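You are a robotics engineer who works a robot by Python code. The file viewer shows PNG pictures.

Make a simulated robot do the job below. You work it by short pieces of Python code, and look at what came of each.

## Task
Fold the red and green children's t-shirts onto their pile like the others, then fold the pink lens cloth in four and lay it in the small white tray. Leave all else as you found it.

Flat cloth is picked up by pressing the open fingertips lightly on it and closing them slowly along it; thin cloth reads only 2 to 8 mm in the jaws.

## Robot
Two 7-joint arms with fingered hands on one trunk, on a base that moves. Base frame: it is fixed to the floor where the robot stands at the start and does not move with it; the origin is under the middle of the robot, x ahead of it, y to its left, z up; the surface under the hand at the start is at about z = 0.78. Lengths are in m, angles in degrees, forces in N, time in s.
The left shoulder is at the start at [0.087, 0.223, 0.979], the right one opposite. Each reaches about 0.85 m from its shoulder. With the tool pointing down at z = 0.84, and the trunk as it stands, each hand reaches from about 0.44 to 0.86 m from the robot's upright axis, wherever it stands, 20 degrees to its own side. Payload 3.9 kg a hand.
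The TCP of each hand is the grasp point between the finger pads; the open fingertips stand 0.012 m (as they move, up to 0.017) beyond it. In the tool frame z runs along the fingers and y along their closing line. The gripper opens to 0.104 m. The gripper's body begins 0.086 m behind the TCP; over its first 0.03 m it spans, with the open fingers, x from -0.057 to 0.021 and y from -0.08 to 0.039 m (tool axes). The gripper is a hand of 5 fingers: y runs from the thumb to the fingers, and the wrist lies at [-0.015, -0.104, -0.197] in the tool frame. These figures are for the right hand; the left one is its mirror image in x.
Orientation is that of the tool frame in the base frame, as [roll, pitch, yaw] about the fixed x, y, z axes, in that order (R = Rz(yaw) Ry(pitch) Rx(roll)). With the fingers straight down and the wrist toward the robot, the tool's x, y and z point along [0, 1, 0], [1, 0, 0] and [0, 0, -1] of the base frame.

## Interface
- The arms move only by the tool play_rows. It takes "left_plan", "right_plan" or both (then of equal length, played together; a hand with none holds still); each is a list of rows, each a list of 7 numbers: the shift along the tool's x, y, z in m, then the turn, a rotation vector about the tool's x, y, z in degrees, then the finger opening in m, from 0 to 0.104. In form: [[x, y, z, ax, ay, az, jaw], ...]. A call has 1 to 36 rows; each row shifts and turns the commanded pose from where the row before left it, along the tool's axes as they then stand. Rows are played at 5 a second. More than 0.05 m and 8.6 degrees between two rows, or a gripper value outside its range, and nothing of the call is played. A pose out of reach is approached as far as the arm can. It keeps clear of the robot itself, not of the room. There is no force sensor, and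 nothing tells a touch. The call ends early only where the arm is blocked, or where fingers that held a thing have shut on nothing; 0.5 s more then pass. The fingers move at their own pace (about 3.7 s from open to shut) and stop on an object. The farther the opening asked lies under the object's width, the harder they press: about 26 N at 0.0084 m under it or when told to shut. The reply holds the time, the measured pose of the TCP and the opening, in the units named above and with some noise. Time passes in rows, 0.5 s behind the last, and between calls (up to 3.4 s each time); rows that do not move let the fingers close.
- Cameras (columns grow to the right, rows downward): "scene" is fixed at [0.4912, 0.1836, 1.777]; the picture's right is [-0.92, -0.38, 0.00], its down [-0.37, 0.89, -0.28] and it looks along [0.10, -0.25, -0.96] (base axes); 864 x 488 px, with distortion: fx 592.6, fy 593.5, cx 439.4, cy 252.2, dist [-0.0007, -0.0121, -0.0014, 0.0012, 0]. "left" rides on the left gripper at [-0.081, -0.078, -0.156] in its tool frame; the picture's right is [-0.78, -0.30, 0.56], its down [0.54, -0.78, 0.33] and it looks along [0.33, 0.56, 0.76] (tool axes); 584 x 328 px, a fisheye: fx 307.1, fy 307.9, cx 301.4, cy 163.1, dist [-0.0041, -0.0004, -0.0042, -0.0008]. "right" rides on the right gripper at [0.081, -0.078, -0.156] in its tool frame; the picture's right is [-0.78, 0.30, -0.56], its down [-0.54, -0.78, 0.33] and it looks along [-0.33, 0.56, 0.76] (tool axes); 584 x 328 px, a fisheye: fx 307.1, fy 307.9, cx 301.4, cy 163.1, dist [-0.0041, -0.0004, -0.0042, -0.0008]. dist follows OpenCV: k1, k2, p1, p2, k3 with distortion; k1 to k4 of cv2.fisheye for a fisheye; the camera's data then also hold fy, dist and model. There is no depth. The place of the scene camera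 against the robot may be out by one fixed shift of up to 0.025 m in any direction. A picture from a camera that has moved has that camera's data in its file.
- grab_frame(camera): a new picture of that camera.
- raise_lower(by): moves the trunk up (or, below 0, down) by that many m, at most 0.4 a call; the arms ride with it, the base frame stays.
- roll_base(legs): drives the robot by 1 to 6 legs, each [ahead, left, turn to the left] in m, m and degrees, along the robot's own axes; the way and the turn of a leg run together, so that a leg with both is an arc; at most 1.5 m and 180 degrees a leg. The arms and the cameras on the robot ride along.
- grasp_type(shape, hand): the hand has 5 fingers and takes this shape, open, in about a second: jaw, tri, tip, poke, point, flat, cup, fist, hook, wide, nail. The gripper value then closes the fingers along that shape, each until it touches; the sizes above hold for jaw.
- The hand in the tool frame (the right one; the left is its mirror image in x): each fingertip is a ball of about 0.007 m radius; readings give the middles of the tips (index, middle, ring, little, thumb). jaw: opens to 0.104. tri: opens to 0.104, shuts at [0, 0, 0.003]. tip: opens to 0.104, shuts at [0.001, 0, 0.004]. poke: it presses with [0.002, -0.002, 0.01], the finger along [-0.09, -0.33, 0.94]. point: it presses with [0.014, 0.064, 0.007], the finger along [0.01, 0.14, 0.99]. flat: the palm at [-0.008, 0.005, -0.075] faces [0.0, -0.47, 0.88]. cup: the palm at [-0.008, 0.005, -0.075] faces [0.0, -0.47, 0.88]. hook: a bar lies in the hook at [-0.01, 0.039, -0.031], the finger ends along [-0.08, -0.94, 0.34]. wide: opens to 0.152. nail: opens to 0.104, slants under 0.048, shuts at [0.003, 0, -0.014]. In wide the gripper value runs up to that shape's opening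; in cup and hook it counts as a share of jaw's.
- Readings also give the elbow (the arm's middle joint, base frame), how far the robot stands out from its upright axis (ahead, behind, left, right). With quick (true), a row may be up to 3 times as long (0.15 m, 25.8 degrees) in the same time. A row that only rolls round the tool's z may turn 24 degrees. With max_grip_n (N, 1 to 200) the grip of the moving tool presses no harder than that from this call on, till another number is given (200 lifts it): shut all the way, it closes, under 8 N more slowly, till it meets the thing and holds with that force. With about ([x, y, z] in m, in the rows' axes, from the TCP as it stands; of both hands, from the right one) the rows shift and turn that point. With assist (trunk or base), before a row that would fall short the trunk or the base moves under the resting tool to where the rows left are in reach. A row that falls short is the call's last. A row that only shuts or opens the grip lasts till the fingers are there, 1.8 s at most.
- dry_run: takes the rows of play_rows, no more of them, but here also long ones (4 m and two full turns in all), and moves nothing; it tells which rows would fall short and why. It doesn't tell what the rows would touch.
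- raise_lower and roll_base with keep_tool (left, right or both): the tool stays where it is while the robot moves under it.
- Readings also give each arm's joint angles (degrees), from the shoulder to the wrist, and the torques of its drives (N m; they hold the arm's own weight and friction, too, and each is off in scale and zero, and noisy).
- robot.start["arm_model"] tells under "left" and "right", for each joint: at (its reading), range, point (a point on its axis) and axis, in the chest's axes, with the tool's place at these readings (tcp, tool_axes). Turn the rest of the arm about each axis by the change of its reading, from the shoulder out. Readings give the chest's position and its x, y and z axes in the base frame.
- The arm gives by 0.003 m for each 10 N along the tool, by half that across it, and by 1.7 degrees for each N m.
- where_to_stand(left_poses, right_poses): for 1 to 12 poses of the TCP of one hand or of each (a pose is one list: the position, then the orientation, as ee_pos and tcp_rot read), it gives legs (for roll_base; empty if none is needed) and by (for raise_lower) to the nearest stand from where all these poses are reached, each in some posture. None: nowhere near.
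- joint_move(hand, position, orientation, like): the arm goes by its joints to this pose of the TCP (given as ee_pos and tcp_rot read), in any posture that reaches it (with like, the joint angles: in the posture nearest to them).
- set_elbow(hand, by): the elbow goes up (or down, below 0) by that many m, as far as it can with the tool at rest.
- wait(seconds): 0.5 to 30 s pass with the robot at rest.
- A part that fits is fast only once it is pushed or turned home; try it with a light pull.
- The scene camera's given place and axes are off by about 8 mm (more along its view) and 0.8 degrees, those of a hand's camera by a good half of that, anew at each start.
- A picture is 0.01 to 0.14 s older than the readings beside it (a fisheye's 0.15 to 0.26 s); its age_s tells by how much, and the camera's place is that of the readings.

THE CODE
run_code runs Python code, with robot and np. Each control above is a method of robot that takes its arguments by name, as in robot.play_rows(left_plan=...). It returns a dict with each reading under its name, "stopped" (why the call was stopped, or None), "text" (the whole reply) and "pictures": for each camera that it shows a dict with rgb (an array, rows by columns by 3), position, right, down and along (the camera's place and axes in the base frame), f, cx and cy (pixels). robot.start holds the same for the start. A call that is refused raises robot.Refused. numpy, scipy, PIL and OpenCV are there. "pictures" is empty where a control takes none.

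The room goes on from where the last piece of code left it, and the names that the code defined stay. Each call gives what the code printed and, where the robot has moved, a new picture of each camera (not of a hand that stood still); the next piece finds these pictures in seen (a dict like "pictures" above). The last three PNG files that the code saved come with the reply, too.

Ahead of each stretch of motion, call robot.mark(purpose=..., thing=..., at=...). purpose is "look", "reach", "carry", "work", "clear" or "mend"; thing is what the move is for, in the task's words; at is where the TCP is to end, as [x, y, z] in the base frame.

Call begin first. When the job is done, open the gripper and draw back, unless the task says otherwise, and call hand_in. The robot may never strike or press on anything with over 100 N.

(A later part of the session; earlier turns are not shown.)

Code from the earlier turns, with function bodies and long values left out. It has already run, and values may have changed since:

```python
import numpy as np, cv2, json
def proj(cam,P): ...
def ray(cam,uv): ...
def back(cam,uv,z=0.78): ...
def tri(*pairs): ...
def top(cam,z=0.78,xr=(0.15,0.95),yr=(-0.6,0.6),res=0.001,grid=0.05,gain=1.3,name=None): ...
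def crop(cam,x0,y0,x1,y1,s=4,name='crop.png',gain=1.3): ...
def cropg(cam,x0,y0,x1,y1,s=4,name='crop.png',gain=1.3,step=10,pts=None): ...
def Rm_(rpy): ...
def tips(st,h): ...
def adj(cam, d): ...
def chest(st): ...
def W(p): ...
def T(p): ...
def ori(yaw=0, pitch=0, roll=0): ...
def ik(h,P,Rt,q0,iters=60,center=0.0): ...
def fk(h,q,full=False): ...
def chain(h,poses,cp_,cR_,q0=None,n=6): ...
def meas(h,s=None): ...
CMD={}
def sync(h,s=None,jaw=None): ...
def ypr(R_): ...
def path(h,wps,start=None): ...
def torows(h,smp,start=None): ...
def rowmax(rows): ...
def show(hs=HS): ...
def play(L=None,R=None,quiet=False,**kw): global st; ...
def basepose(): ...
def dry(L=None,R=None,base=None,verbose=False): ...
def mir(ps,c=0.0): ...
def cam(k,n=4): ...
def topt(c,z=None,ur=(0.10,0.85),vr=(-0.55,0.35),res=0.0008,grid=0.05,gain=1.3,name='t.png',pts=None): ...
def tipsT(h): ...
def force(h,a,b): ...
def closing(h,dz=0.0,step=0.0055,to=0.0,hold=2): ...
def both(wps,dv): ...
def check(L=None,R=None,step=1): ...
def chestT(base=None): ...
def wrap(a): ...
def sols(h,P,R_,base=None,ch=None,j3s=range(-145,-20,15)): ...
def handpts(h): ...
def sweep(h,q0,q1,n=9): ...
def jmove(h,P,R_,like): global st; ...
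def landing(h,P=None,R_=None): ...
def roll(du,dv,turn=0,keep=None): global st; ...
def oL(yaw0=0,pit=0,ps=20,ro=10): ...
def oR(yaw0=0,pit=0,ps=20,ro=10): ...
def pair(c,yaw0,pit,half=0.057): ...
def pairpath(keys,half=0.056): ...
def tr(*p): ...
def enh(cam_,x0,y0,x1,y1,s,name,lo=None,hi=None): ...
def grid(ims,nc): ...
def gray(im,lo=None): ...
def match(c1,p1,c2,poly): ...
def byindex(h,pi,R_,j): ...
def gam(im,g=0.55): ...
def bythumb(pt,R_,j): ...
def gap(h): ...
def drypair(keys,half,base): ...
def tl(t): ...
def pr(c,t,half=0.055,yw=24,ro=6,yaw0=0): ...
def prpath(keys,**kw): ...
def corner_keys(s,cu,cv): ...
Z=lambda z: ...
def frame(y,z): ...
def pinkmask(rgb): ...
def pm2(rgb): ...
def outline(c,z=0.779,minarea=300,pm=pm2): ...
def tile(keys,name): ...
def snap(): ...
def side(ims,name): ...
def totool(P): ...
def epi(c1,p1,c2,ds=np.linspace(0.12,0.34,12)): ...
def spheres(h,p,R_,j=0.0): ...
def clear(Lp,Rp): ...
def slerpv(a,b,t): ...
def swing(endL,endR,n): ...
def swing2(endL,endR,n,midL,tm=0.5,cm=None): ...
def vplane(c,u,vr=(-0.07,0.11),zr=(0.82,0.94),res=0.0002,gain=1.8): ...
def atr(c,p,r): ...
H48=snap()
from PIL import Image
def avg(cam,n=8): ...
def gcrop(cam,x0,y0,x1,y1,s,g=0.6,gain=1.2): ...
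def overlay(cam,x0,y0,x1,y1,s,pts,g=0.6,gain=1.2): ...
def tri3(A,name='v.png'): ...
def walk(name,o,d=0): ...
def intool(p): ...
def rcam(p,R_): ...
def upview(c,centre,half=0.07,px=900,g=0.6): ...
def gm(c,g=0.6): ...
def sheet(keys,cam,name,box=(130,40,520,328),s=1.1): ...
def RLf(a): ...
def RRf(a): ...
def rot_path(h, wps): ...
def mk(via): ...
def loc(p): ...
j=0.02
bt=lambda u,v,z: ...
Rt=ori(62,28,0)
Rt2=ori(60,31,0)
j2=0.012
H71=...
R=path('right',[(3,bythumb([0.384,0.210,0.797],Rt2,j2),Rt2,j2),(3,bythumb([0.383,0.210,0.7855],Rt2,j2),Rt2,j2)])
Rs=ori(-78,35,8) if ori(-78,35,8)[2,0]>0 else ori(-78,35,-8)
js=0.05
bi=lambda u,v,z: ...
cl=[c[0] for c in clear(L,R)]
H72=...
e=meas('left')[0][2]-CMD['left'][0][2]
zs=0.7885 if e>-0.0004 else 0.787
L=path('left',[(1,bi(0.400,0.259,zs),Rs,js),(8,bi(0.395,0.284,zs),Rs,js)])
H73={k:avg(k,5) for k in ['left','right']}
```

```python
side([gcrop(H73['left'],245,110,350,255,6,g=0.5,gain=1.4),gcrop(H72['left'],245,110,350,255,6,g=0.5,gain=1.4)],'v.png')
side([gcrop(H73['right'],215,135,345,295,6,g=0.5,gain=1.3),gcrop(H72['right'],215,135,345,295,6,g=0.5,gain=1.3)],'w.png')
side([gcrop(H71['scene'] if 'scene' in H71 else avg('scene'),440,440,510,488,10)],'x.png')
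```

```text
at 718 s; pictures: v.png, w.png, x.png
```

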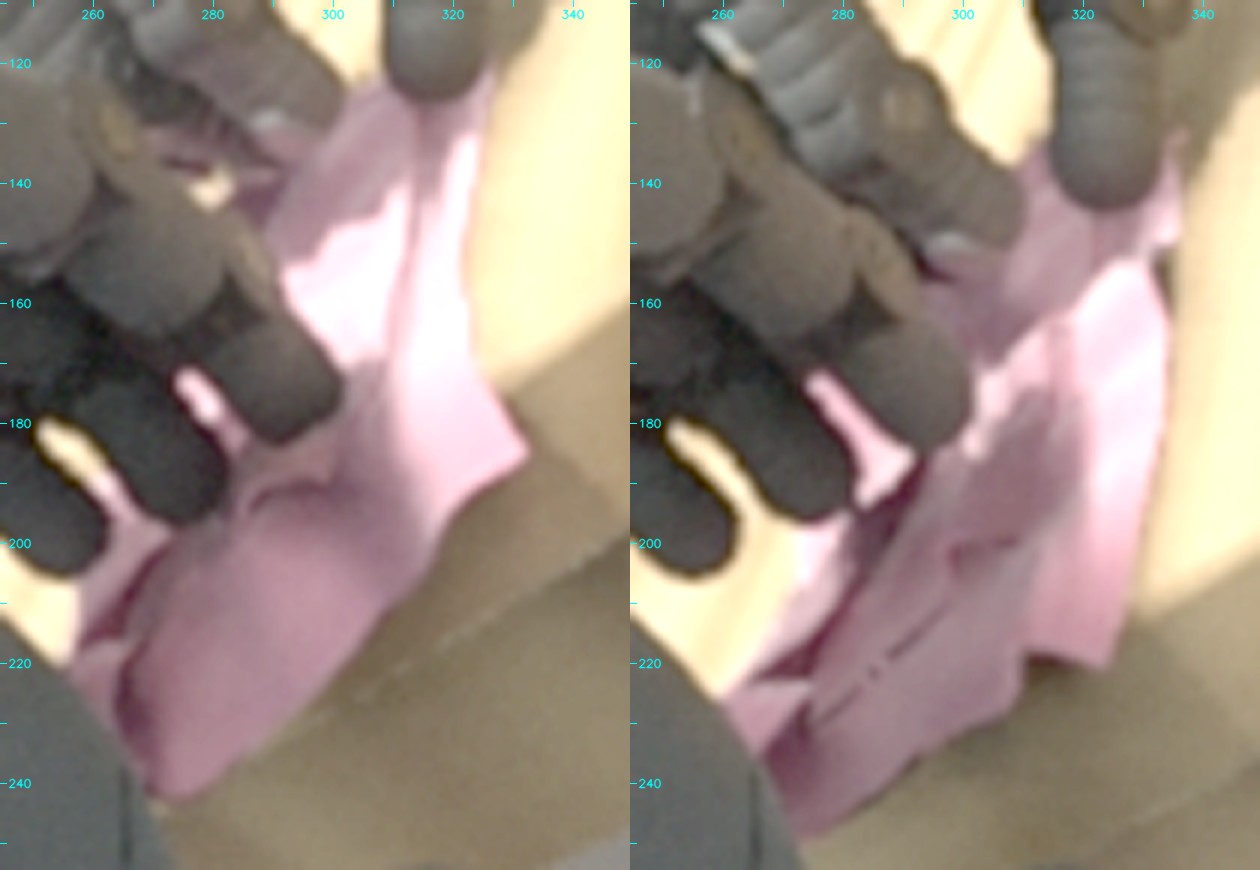

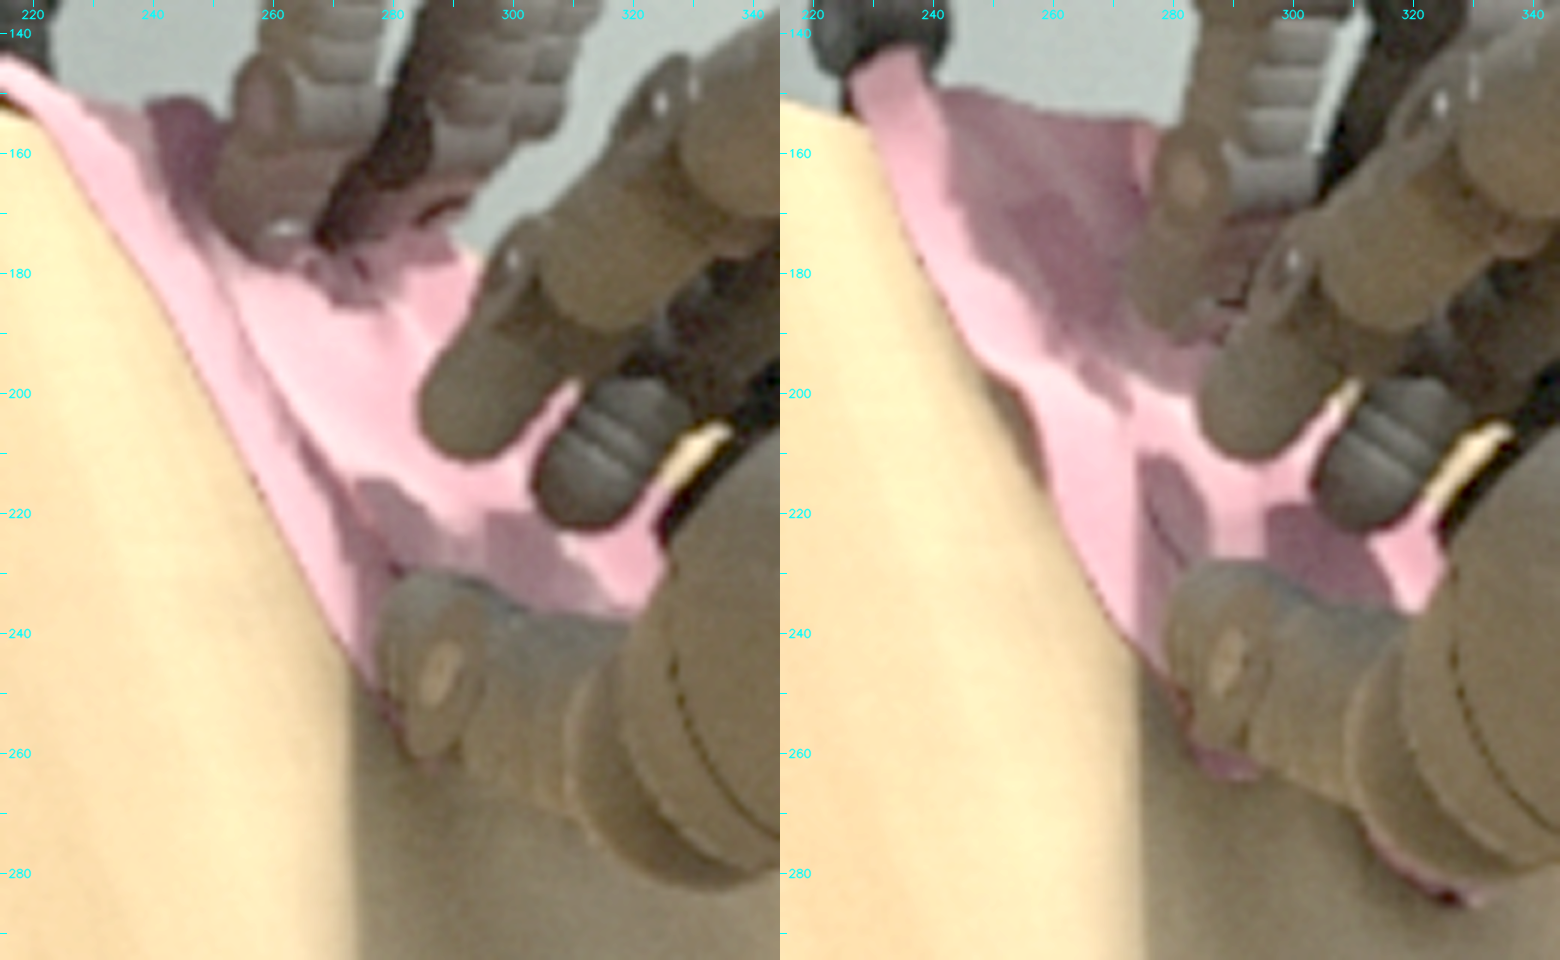

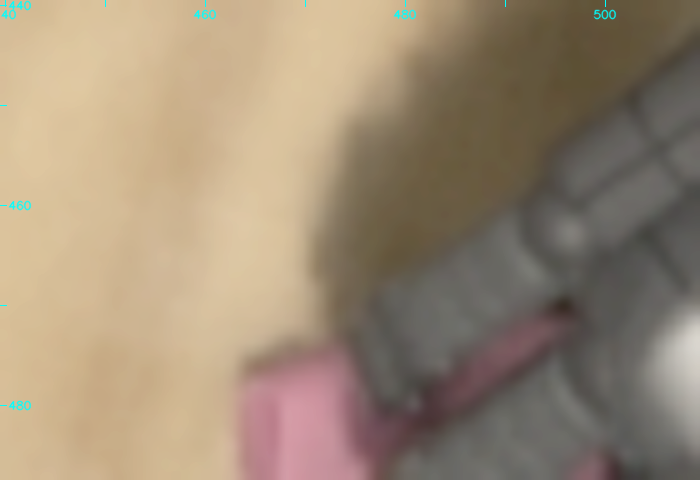

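```python
robot.mark(purpose='mend',thing='pink lens cloth: pin only its lower layer',at=W([0.383,0.222,0.80]).tolist())
L=path('left',[(2,bi(0.395,0.284,0.797),Rs,js),(4,bi(0.400,0.268,0.803),Rs,js)])
R=path('right',[(3,bythumb([0.382,0.210,0.800],Rt2,j2),Rt2,j2),(3,bythumb([0.378,0.208,0.808],Rt2,j2),Rt2,j2)])
cl=[c[0] for c in clear(L,R)]; print(cl)
ok=play(L,R)
print(np.round(tipsT('right')[4],4))
H74={k:avg(k,5) for k in ['left','right']}
side([topt(gm(H74['right']),0.783,(0.35,0.49),(0.16,0.34),0.0002,0.02,1.2,None),gcrop(H74['left'],250,110,370,260,5,g=0.5,gain=1.3)],'v.png')
```

```text
[35, 35, 33, 30, 27, 25]
left pos [0.401  0.297  0.7869] ypr [-78.1  35.1   7.8] err mm [-0.5 -0.9 -1.7] open 0.05 q [  -2   57  -14   74  139  -72 -118] elbow [0.09 0.46 1.02]
right pos [0.3836 0.2175 0.818 ] ypr [60.  31.1 -0.2] err mm [0.6 0.8 0.5] open 0.0126 q [ 45   0 -90  86  -3 -28  52] elbow [ 0.24 -0.25  0.96]
t 719.3 stopped None chest [-0.0024, -0.0244, 1.2014]
[0.3783 0.2085 0.8076]
at 719 s; pictures: scene, right, left, v.png
```

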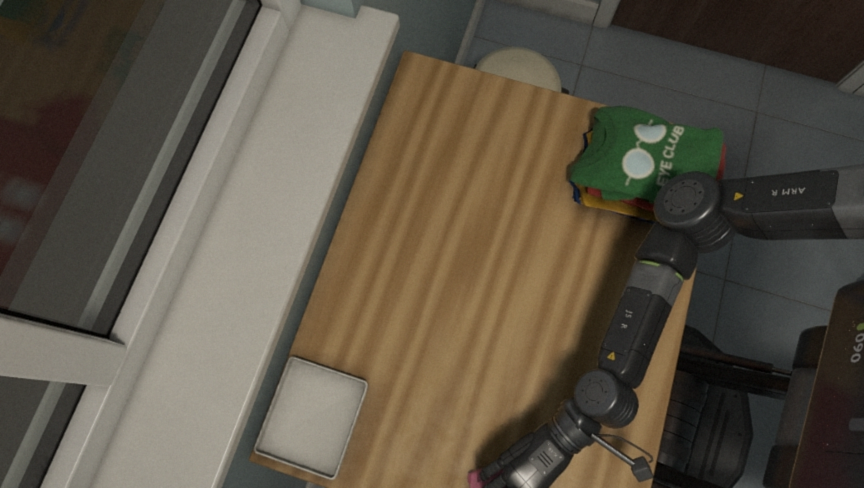

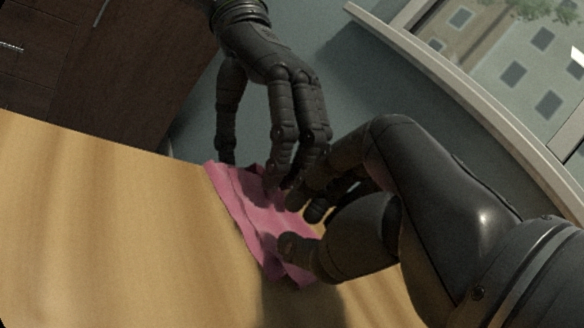

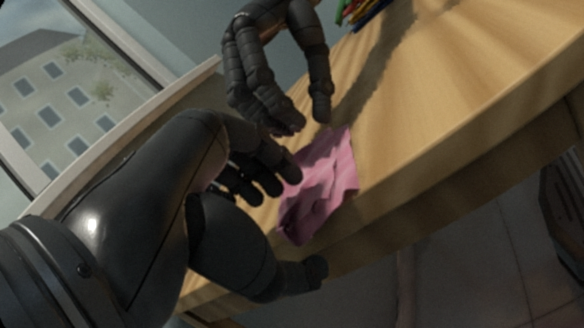

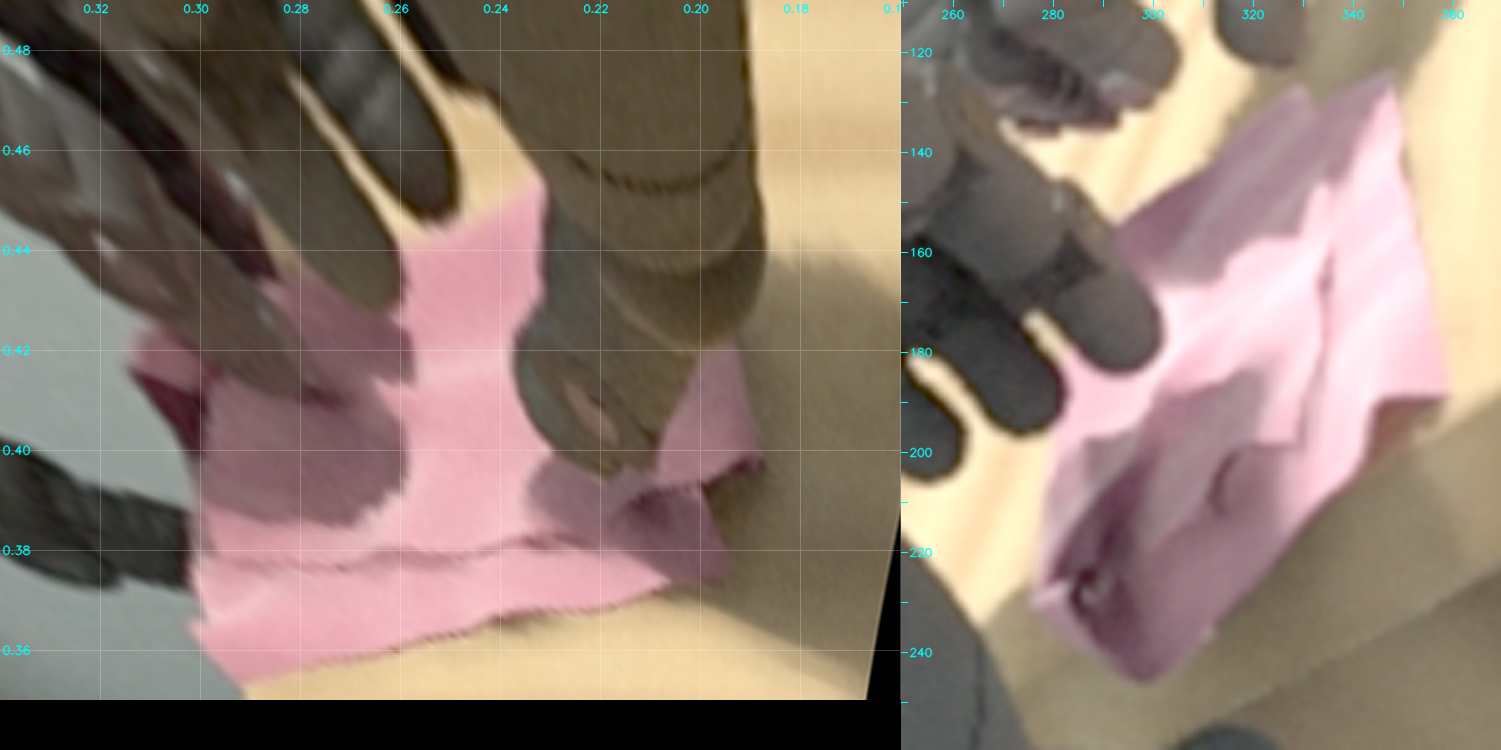

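```python
l,r=H74['left'],H74['right']
side([topt(gm(l,0.5),0.782,(0.34,0.48),(0.16,0.34),0.0002,0.02,1.2,None),gcrop(r,195,145,330,300,5,g=0.55,gain=1.3)],'v.png')
c0=robot.start['pictures']['scene']
side([topt(gm(c0),0.779,(0.60,0.80),(-0.14,0.10),0.0003,0.02,1.2,None),topt(gm(H48['left']),0.781,(0.42,0.62),(-0.06,0.16),0.0003,0.02,1.2,None)],'w.png')
```

```text
at 719 s; pictures: v.png, w.png
```

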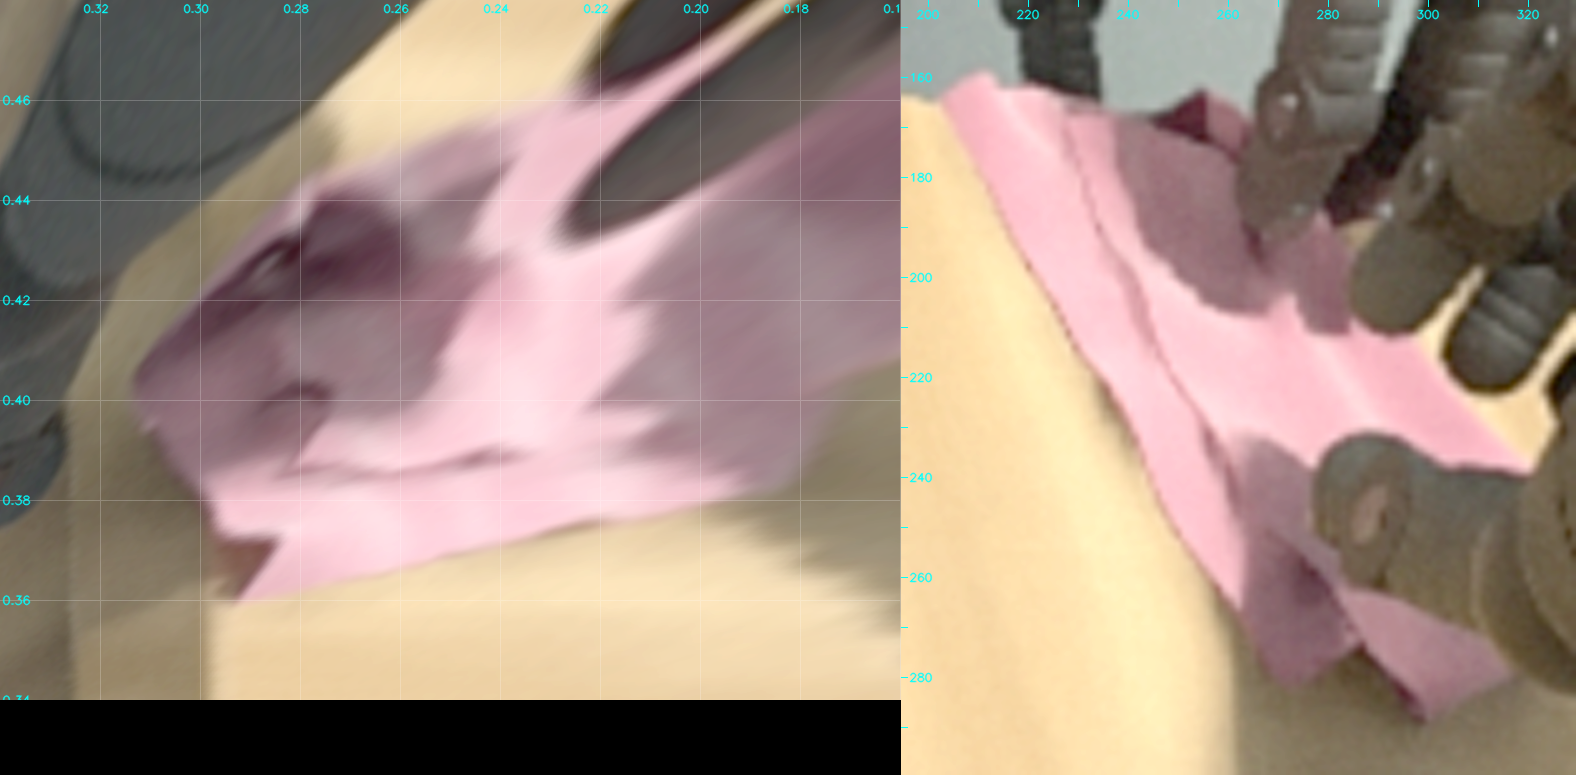

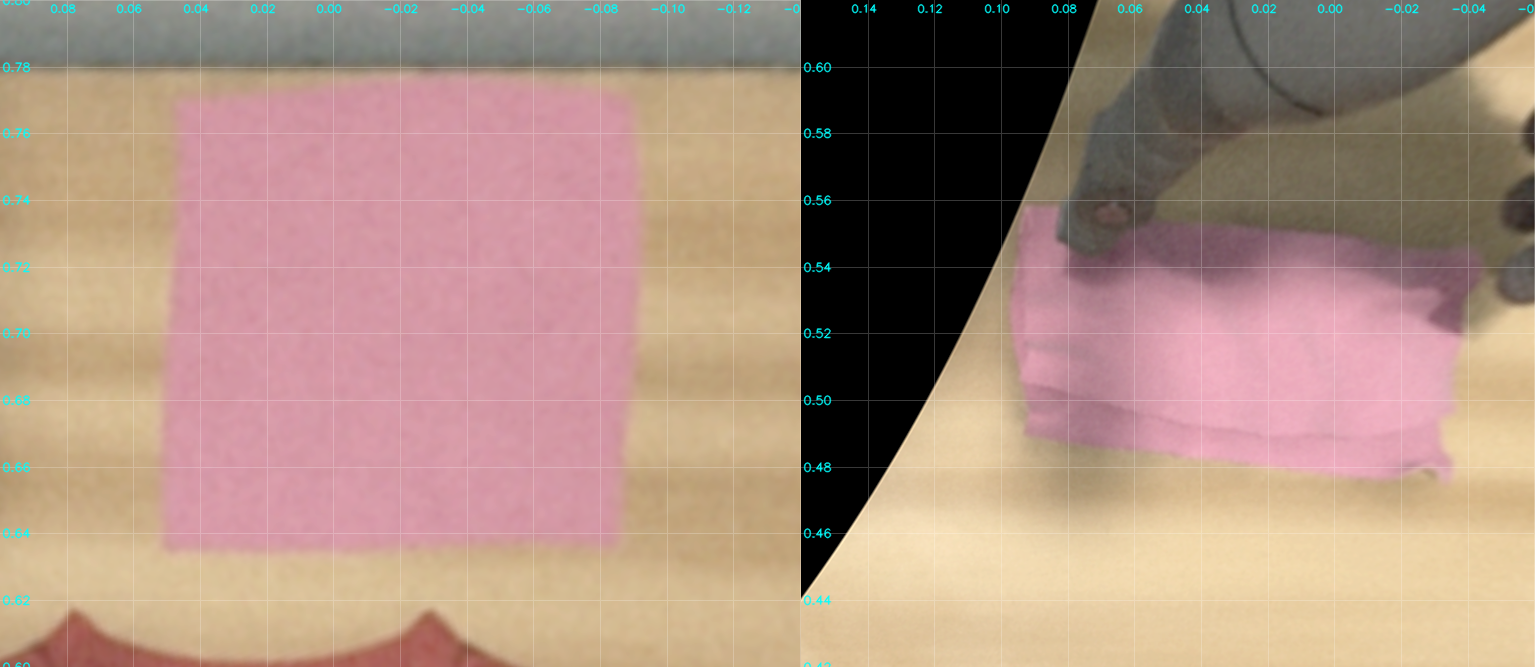

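```python
th=tipsT('right')[4]; print(proj(l,W(th[None])), proj(r,W(th[None])))
pts=[[u,v,0.783] for u in (0.366,0.372,0.378,0.384,0.39) for v in (0.21,0.225,0.24)]
def ov(cam,box,s,pts,g=0.5,gain=1.3):
    x0,y0,x1,y1=box; im=gcrop(cam,x0,y0,x1,y1,s,g,gain).copy()
    for p,q in zip(pts,proj(cam,W(np.array(pts)))):
        c=(int((q[0]-x0+0.5)*s),int((q[1]-y0+0.5)*s)); cv2.circle(im,c,2,(0,90,255),-1); cv2.putText(im,'%d'%(round(p[0]*1000)%100),(c[0]-8,c[1]-5),0,0.35,(0,60,200),1,cv2.LINE_AA)
    return im
side([ov(l,(300,95,380,180),10,pts+[list(th)]),ov(r,(225,205,315,295),9,pts+[list(th)])],'v.png')
```

```text
[[326.58705475 113.06900677]] [[288.95358384 242.02115213]]
at 719 s; pictures: v.png
```

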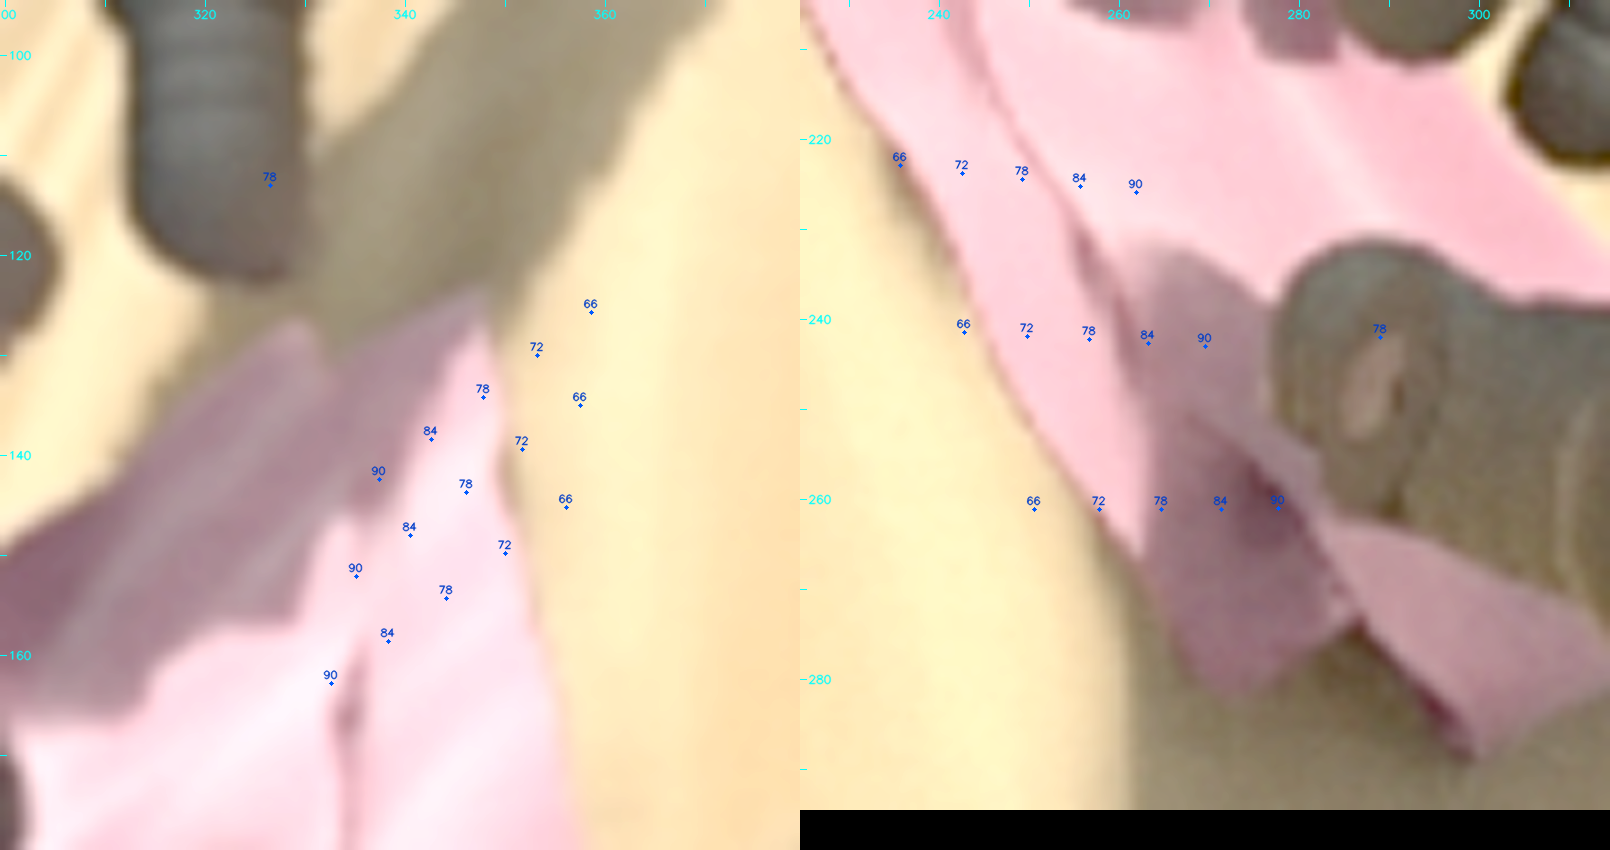

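```python
R=path('right',[(3,bythumb([0.3715,0.214,0.796],Rt2,j2),Rt2,j2),(3,bythumb([0.3715,0.214,0.786],Rt2,j2),Rt2,j2)])
L=path('left',[(6,bi(0.396,0.264,0.797),Rs,js),(2,bi(0.396,0.264,0.7872),Rs,js)])
L+=path('left',[(7,bi(0.394,0.285,0.7872),Rs,js)],start=L[-1])
cl=[c[0] for c in clear(L,R)]; print(cl)
if min(cl)>3 and check(L,R):
    ok=play(L,R)
    print(np.round(tipsT('right')[4],4),np.round(tipsT('left')[0],4))
    H75={k:avg(k,5) for k in ['left','right']}
    side([topt(gm(H75['right']),0.783,(0.34,0.48),(0.16,0.34),0.0002,0.02,1.2,None),gcrop(H75['left'],250,110,370,260,5,g=0.5,gain=1.3)],'v.png')
```

```text
[23, 20, 17, 15, 13, 13, 14, 16, 17, 19, 23, 26, 29, 32, 34]
dry: every row is in reach
left pos [0.3951 0.3139 0.7723] ypr [-78.   35.4   7.9] err mm [-0.4 -1.  -0.5] open 0.0509 q [  -1   56  -15   68  139  -75 -121] elbow [0.09 0.46 1.02]
right pos [0.3776 0.2247 0.7997] ypr [60.  31.4 -0.2] err mm [1.1 2.1 4.2] open 0.0143 q [ 42  -1 -89  82  -6 -26  52] elbow [ 0.23 -0.25  0.95]
t 722.7 stopped None chest [-0.0027, -0.0249, 1.2008]
[0.3722 0.2159 0.7912] [0.393  0.2833 0.787 ]
at 723 s; pictures: scene, right, left, v.png
```

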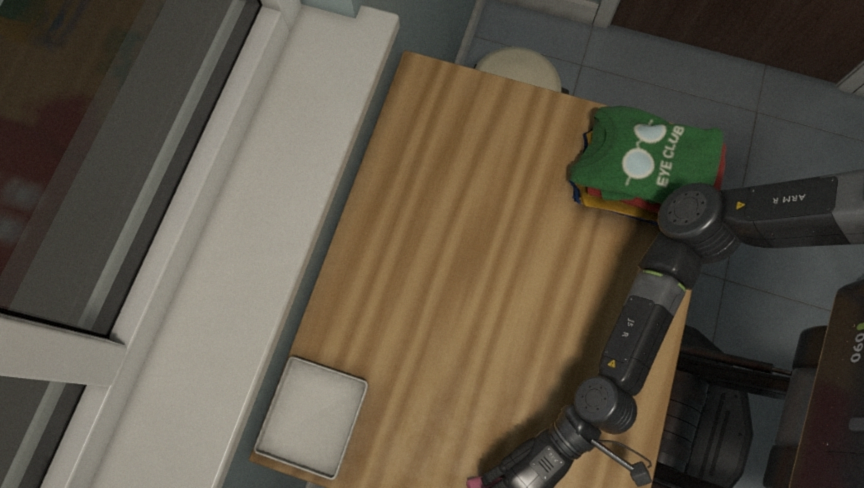

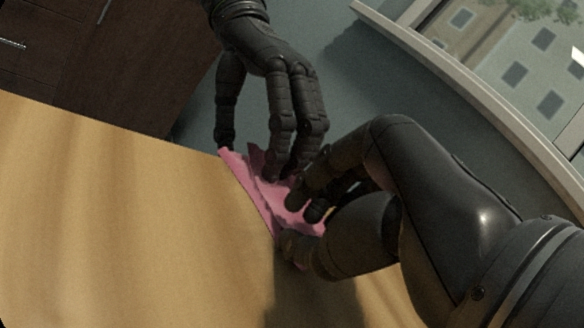

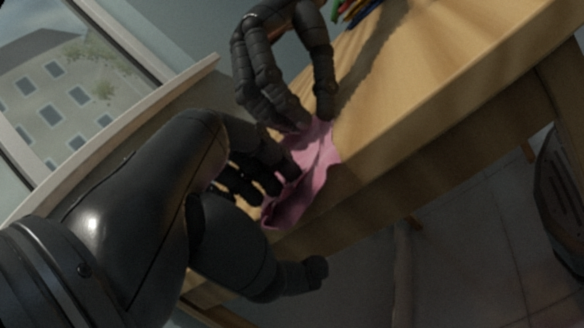

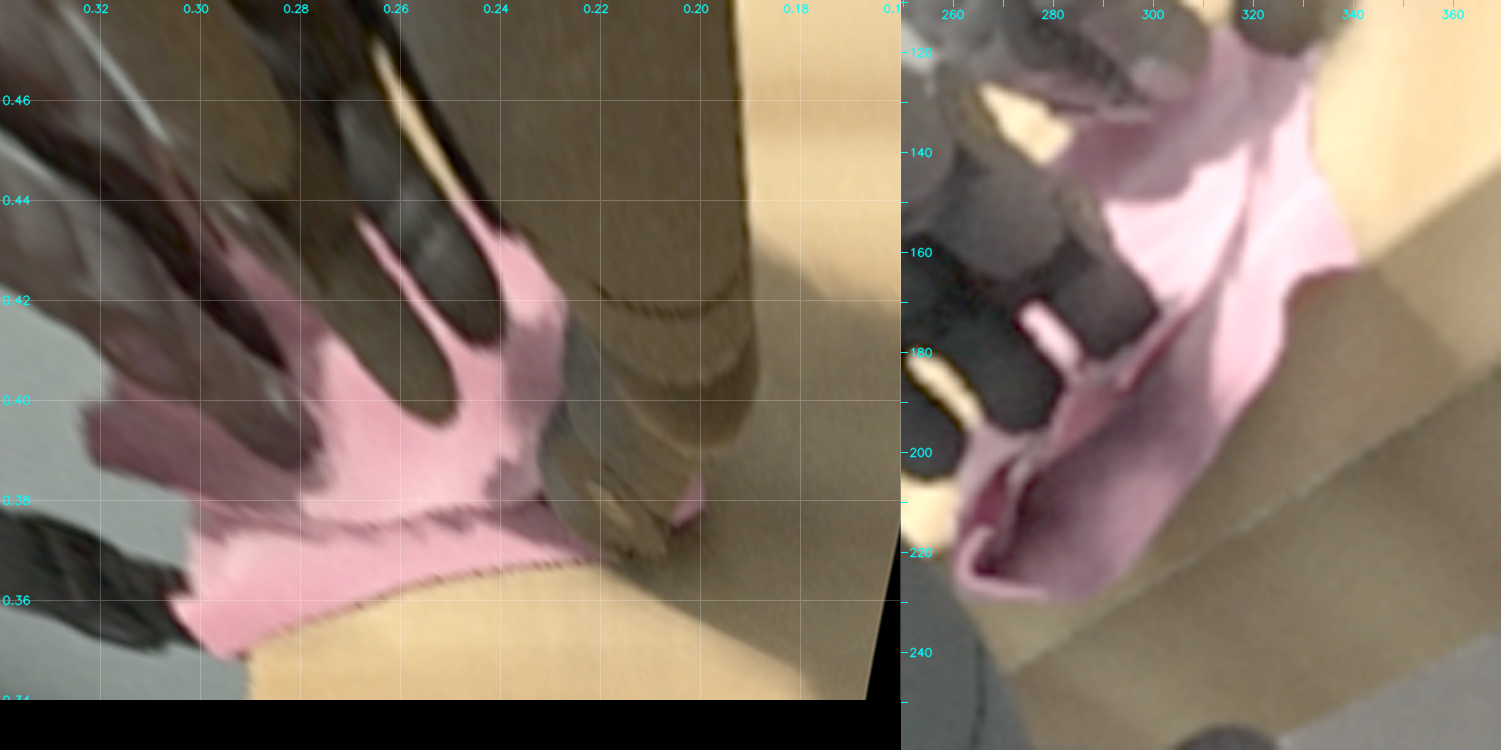

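```python
robot.mark(purpose='reach',thing='pink lens cloth (overhanging end)',at=W([0.392,0.302,0.795]).tolist())
Rg=ori(-74,55,0)
L=path('left',[(3,bi(0.394,0.286,0.806),Rs,js),(5,[0.386,0.332,0.793],Rg,0.045)])
if check(L):
    ok=play(L)
    H76={k:avg(k,6) for k in ['left','right']}
    side([gcrop(H76['right'],205,125,325,245,7,g=0.55,gain=1.3),gcrop(H76['left'],270,130,400,250,7,g=0.55,gain=1.3)],'v.png')
```

```text
dry: every row is in reach
left pos [0.3856 0.3311 0.7911] ypr [-74.1  55.1  -0.1] err mm [-0.4 -0.9 -1.9] open 0.0467 q [   5   47   -9   47  145  -98 -119] elbow [0.11 0.43 0.98]
t 724.8 stopped None chest [-0.0027, -0.0244, 1.2009]
at 725 s; pictures: scene, left, v.png
```

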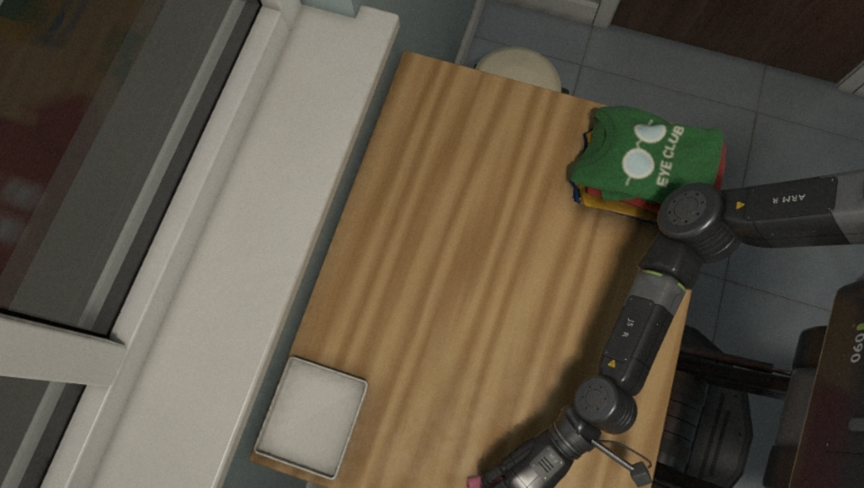

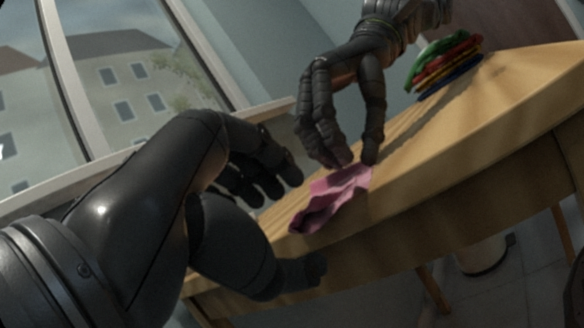

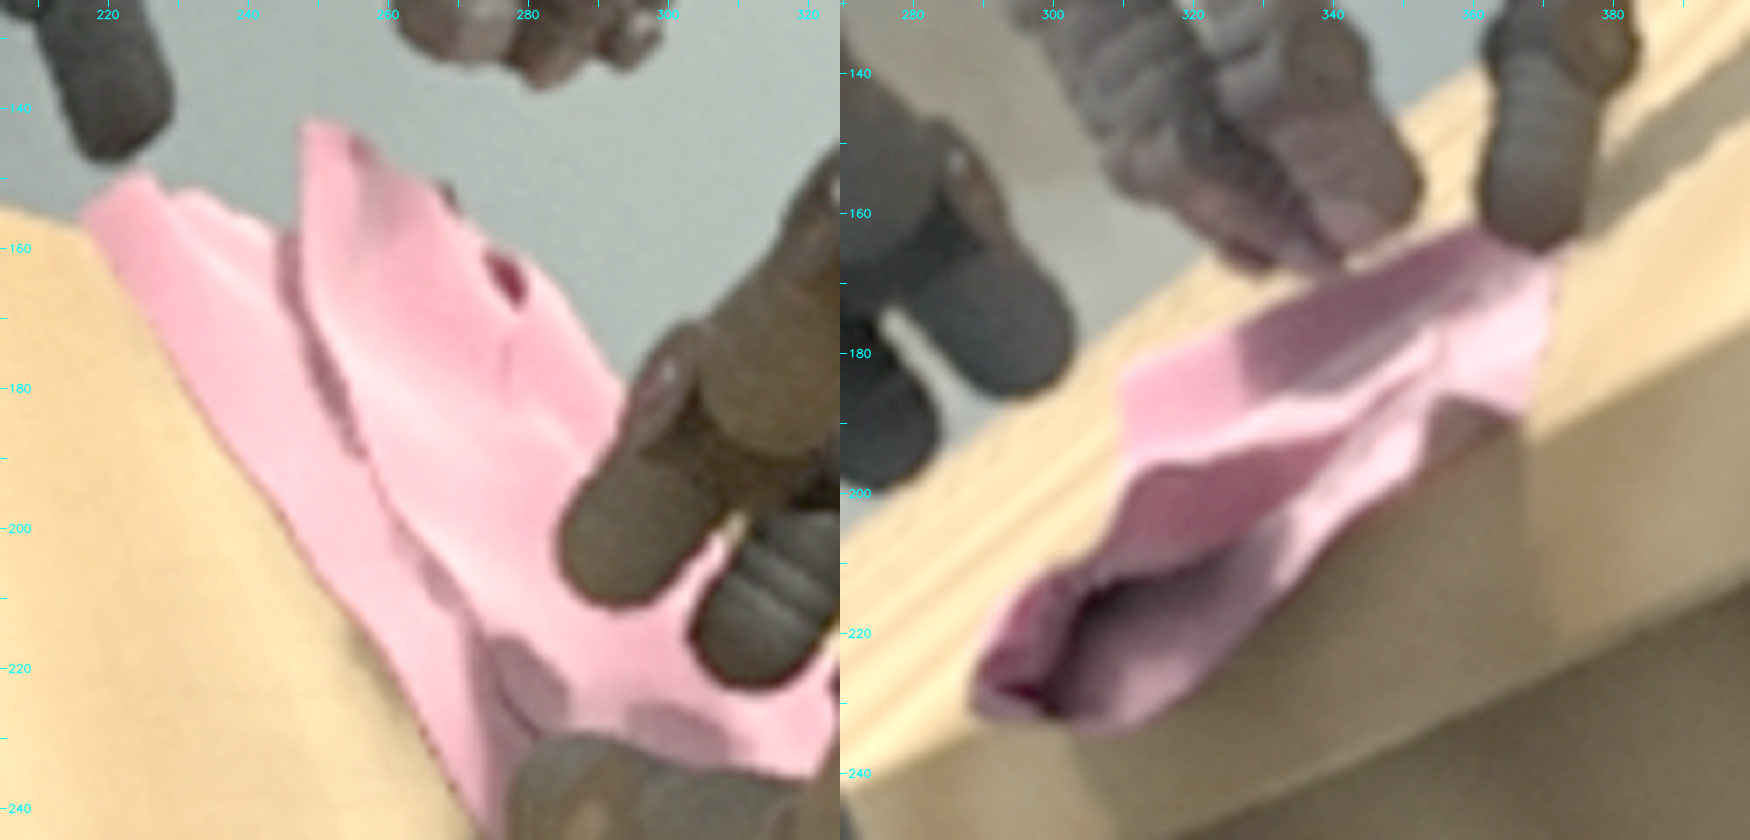

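```python
l,r=H76['left'],H76['right']
for n,a,b in [('B',(325,195),(248,142)),('B',(318,196),(248,142)),('B',(335,193),(248,142)),('C',(368,189),(216,156)),('Cp',(356,186),(225,149)),('w1',(352,197),(229,153)),('e',(310,199),(256,144)),('e2',(303,211),(268,151))]:
    print(n,end=' '); tr((l,a),(r,b))
im=gcrop(l,270,150,390,250,9,g=0.55,gain=1.3).copy()
for uv,col in [((248,142),(255,0,0)),((256,144),(0,160,0)),((268,151),(0,0,255)),((277,162),(255,255,0)),((244,157),(255,255,255))]:
    rs=np.arange(0.22,0.30,0.005); P_=np.array([atr(r,uv,x) for x in rs]); q=proj(l,W(P_))
    for x,qq,pp in zip(rs,q,P_):
        c=(int((qq[0]-270+.5)*9),int((qq[1]-150+.5)*9)); cv2.circle(im,c,2,col,-1); cv2.putText(im,'%d'%round(pp[1]*1000),(c[0]+4,c[1]),0,0.35,col,1)
Image.fromarray(im).save('v.png')
print('tube end from H75/H76'); tr((H75['left'],(261,227)),(l,(288,230))); tr((H75['left'],(285,229)),(l,(310,233)))
```

```text
B [0.3766 0.3082 0.7939] [[1.6, 0.9], [1.2, -1.0]]
B [0.3791 0.3106 0.7944] [[4.0, 2.3], [2.9, -2.5]]
B [0.3729 0.3046 0.7935] [[-1.8, -1.0], [-1.4, 1.1]]
C [0.3521 0.2974 0.781 ] [[3.1, 1.2], [2.6, -1.6]]
Cp [0.357  0.3003 0.7872] [[2.8, 1.2], [2.3, -1.5]]
w1 [0.3635 0.3021 0.7829] [[1.9, 0.8], [1.5, -1.0]]
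e [0.3865 0.3101 0.7953] [[3.8, 2.2], [2.8, -2.5]]
e2 [0.4001 0.3085 0.7918] [[1.4, 0.8], [1.0, -0.9]]
tube end from H75/H76
[0.4094 0.3252 0.7893] [[2.5, -1.1], [-2.4, 0.3]]
[0.3896 0.3317 0.7826] [[4.2, -1.9], [-4.0, 0.6]]
at 725 s; pictures: v.png
```

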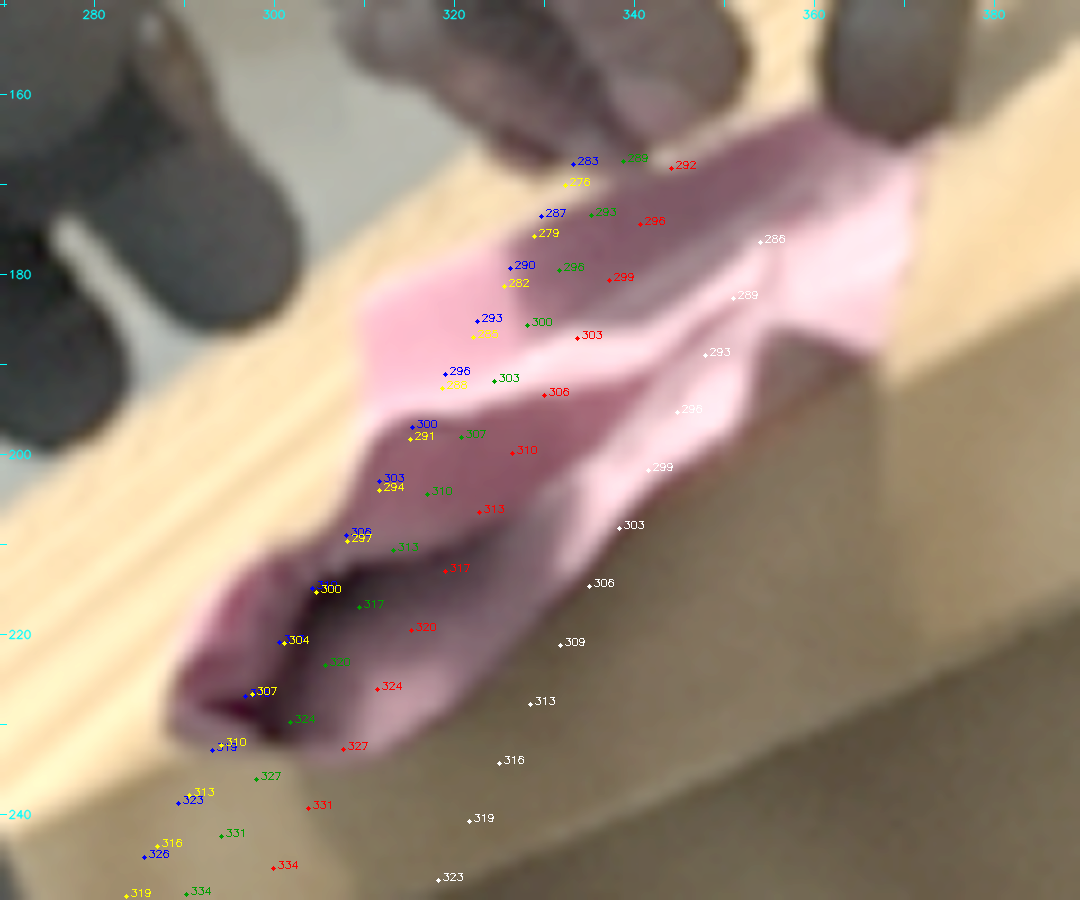

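```python
robot.mark(purpose='reach',thing='pink lens cloth (both layers of the end)',at=W([0.393,0.298,0.80]).tolist())
b2=lambda u,v,z,jj: bythumb([u,v,z+0.0015],Rg,jj)
L=path('left',[(5,b2(0.391,0.3065,0.7675,0.04),Rg,0.04),(4,b2(0.391,0.3052,0.780,0.028),Rg,0.028),(5,b2(0.392,0.3025,0.789,0.008),Rg,0.008),(2,None,None,0.0),(4,None,None,0.0)])
cl=[c[0] for c in clear(L,[CMD['right']])]; print(cl)
if min(cl)>3 and check(L):
    ok=play(L,max_grip_n=12)
    print(np.round(tipsT('left'),4))
    H77={k:avg(k,6) for k in ['left','right']}
    side([gcrop(H77['right'],205,115,325,245,7,g=0.55,gain=1.3),gcrop(H77['left'],250,140,380,260,7,g=0.55,gain=1.3)],'v.png')
```

```text
[53, 45, 36, 28, 24, 25, 26, 27, 28, 30, 32, 34, 35, 37, 39, 40, 40, 40, 40, 40]
dry: every row is in reach
left pos [0.393  0.2976 0.7996] ypr [-74.1  55.2  -0.1] err mm [-0.1 -0.9 -2. ] open 0.0061 q [   2   46   -7   57  145  -91 -116] elbow [0.1  0.42 0.97]
t 730.3 stopped None chest [-0.0027, -0.0247, 1.2009]
[[0.3899 0.2864 0.8061]
 [0.4055 0.2939 0.8055]
 [0.4206 0.3012 0.8035]
 [0.4313 0.3147 0.8127]
 [0.392  0.2985 0.7976]]
at 730 s; pictures: scene, left, v.png
```

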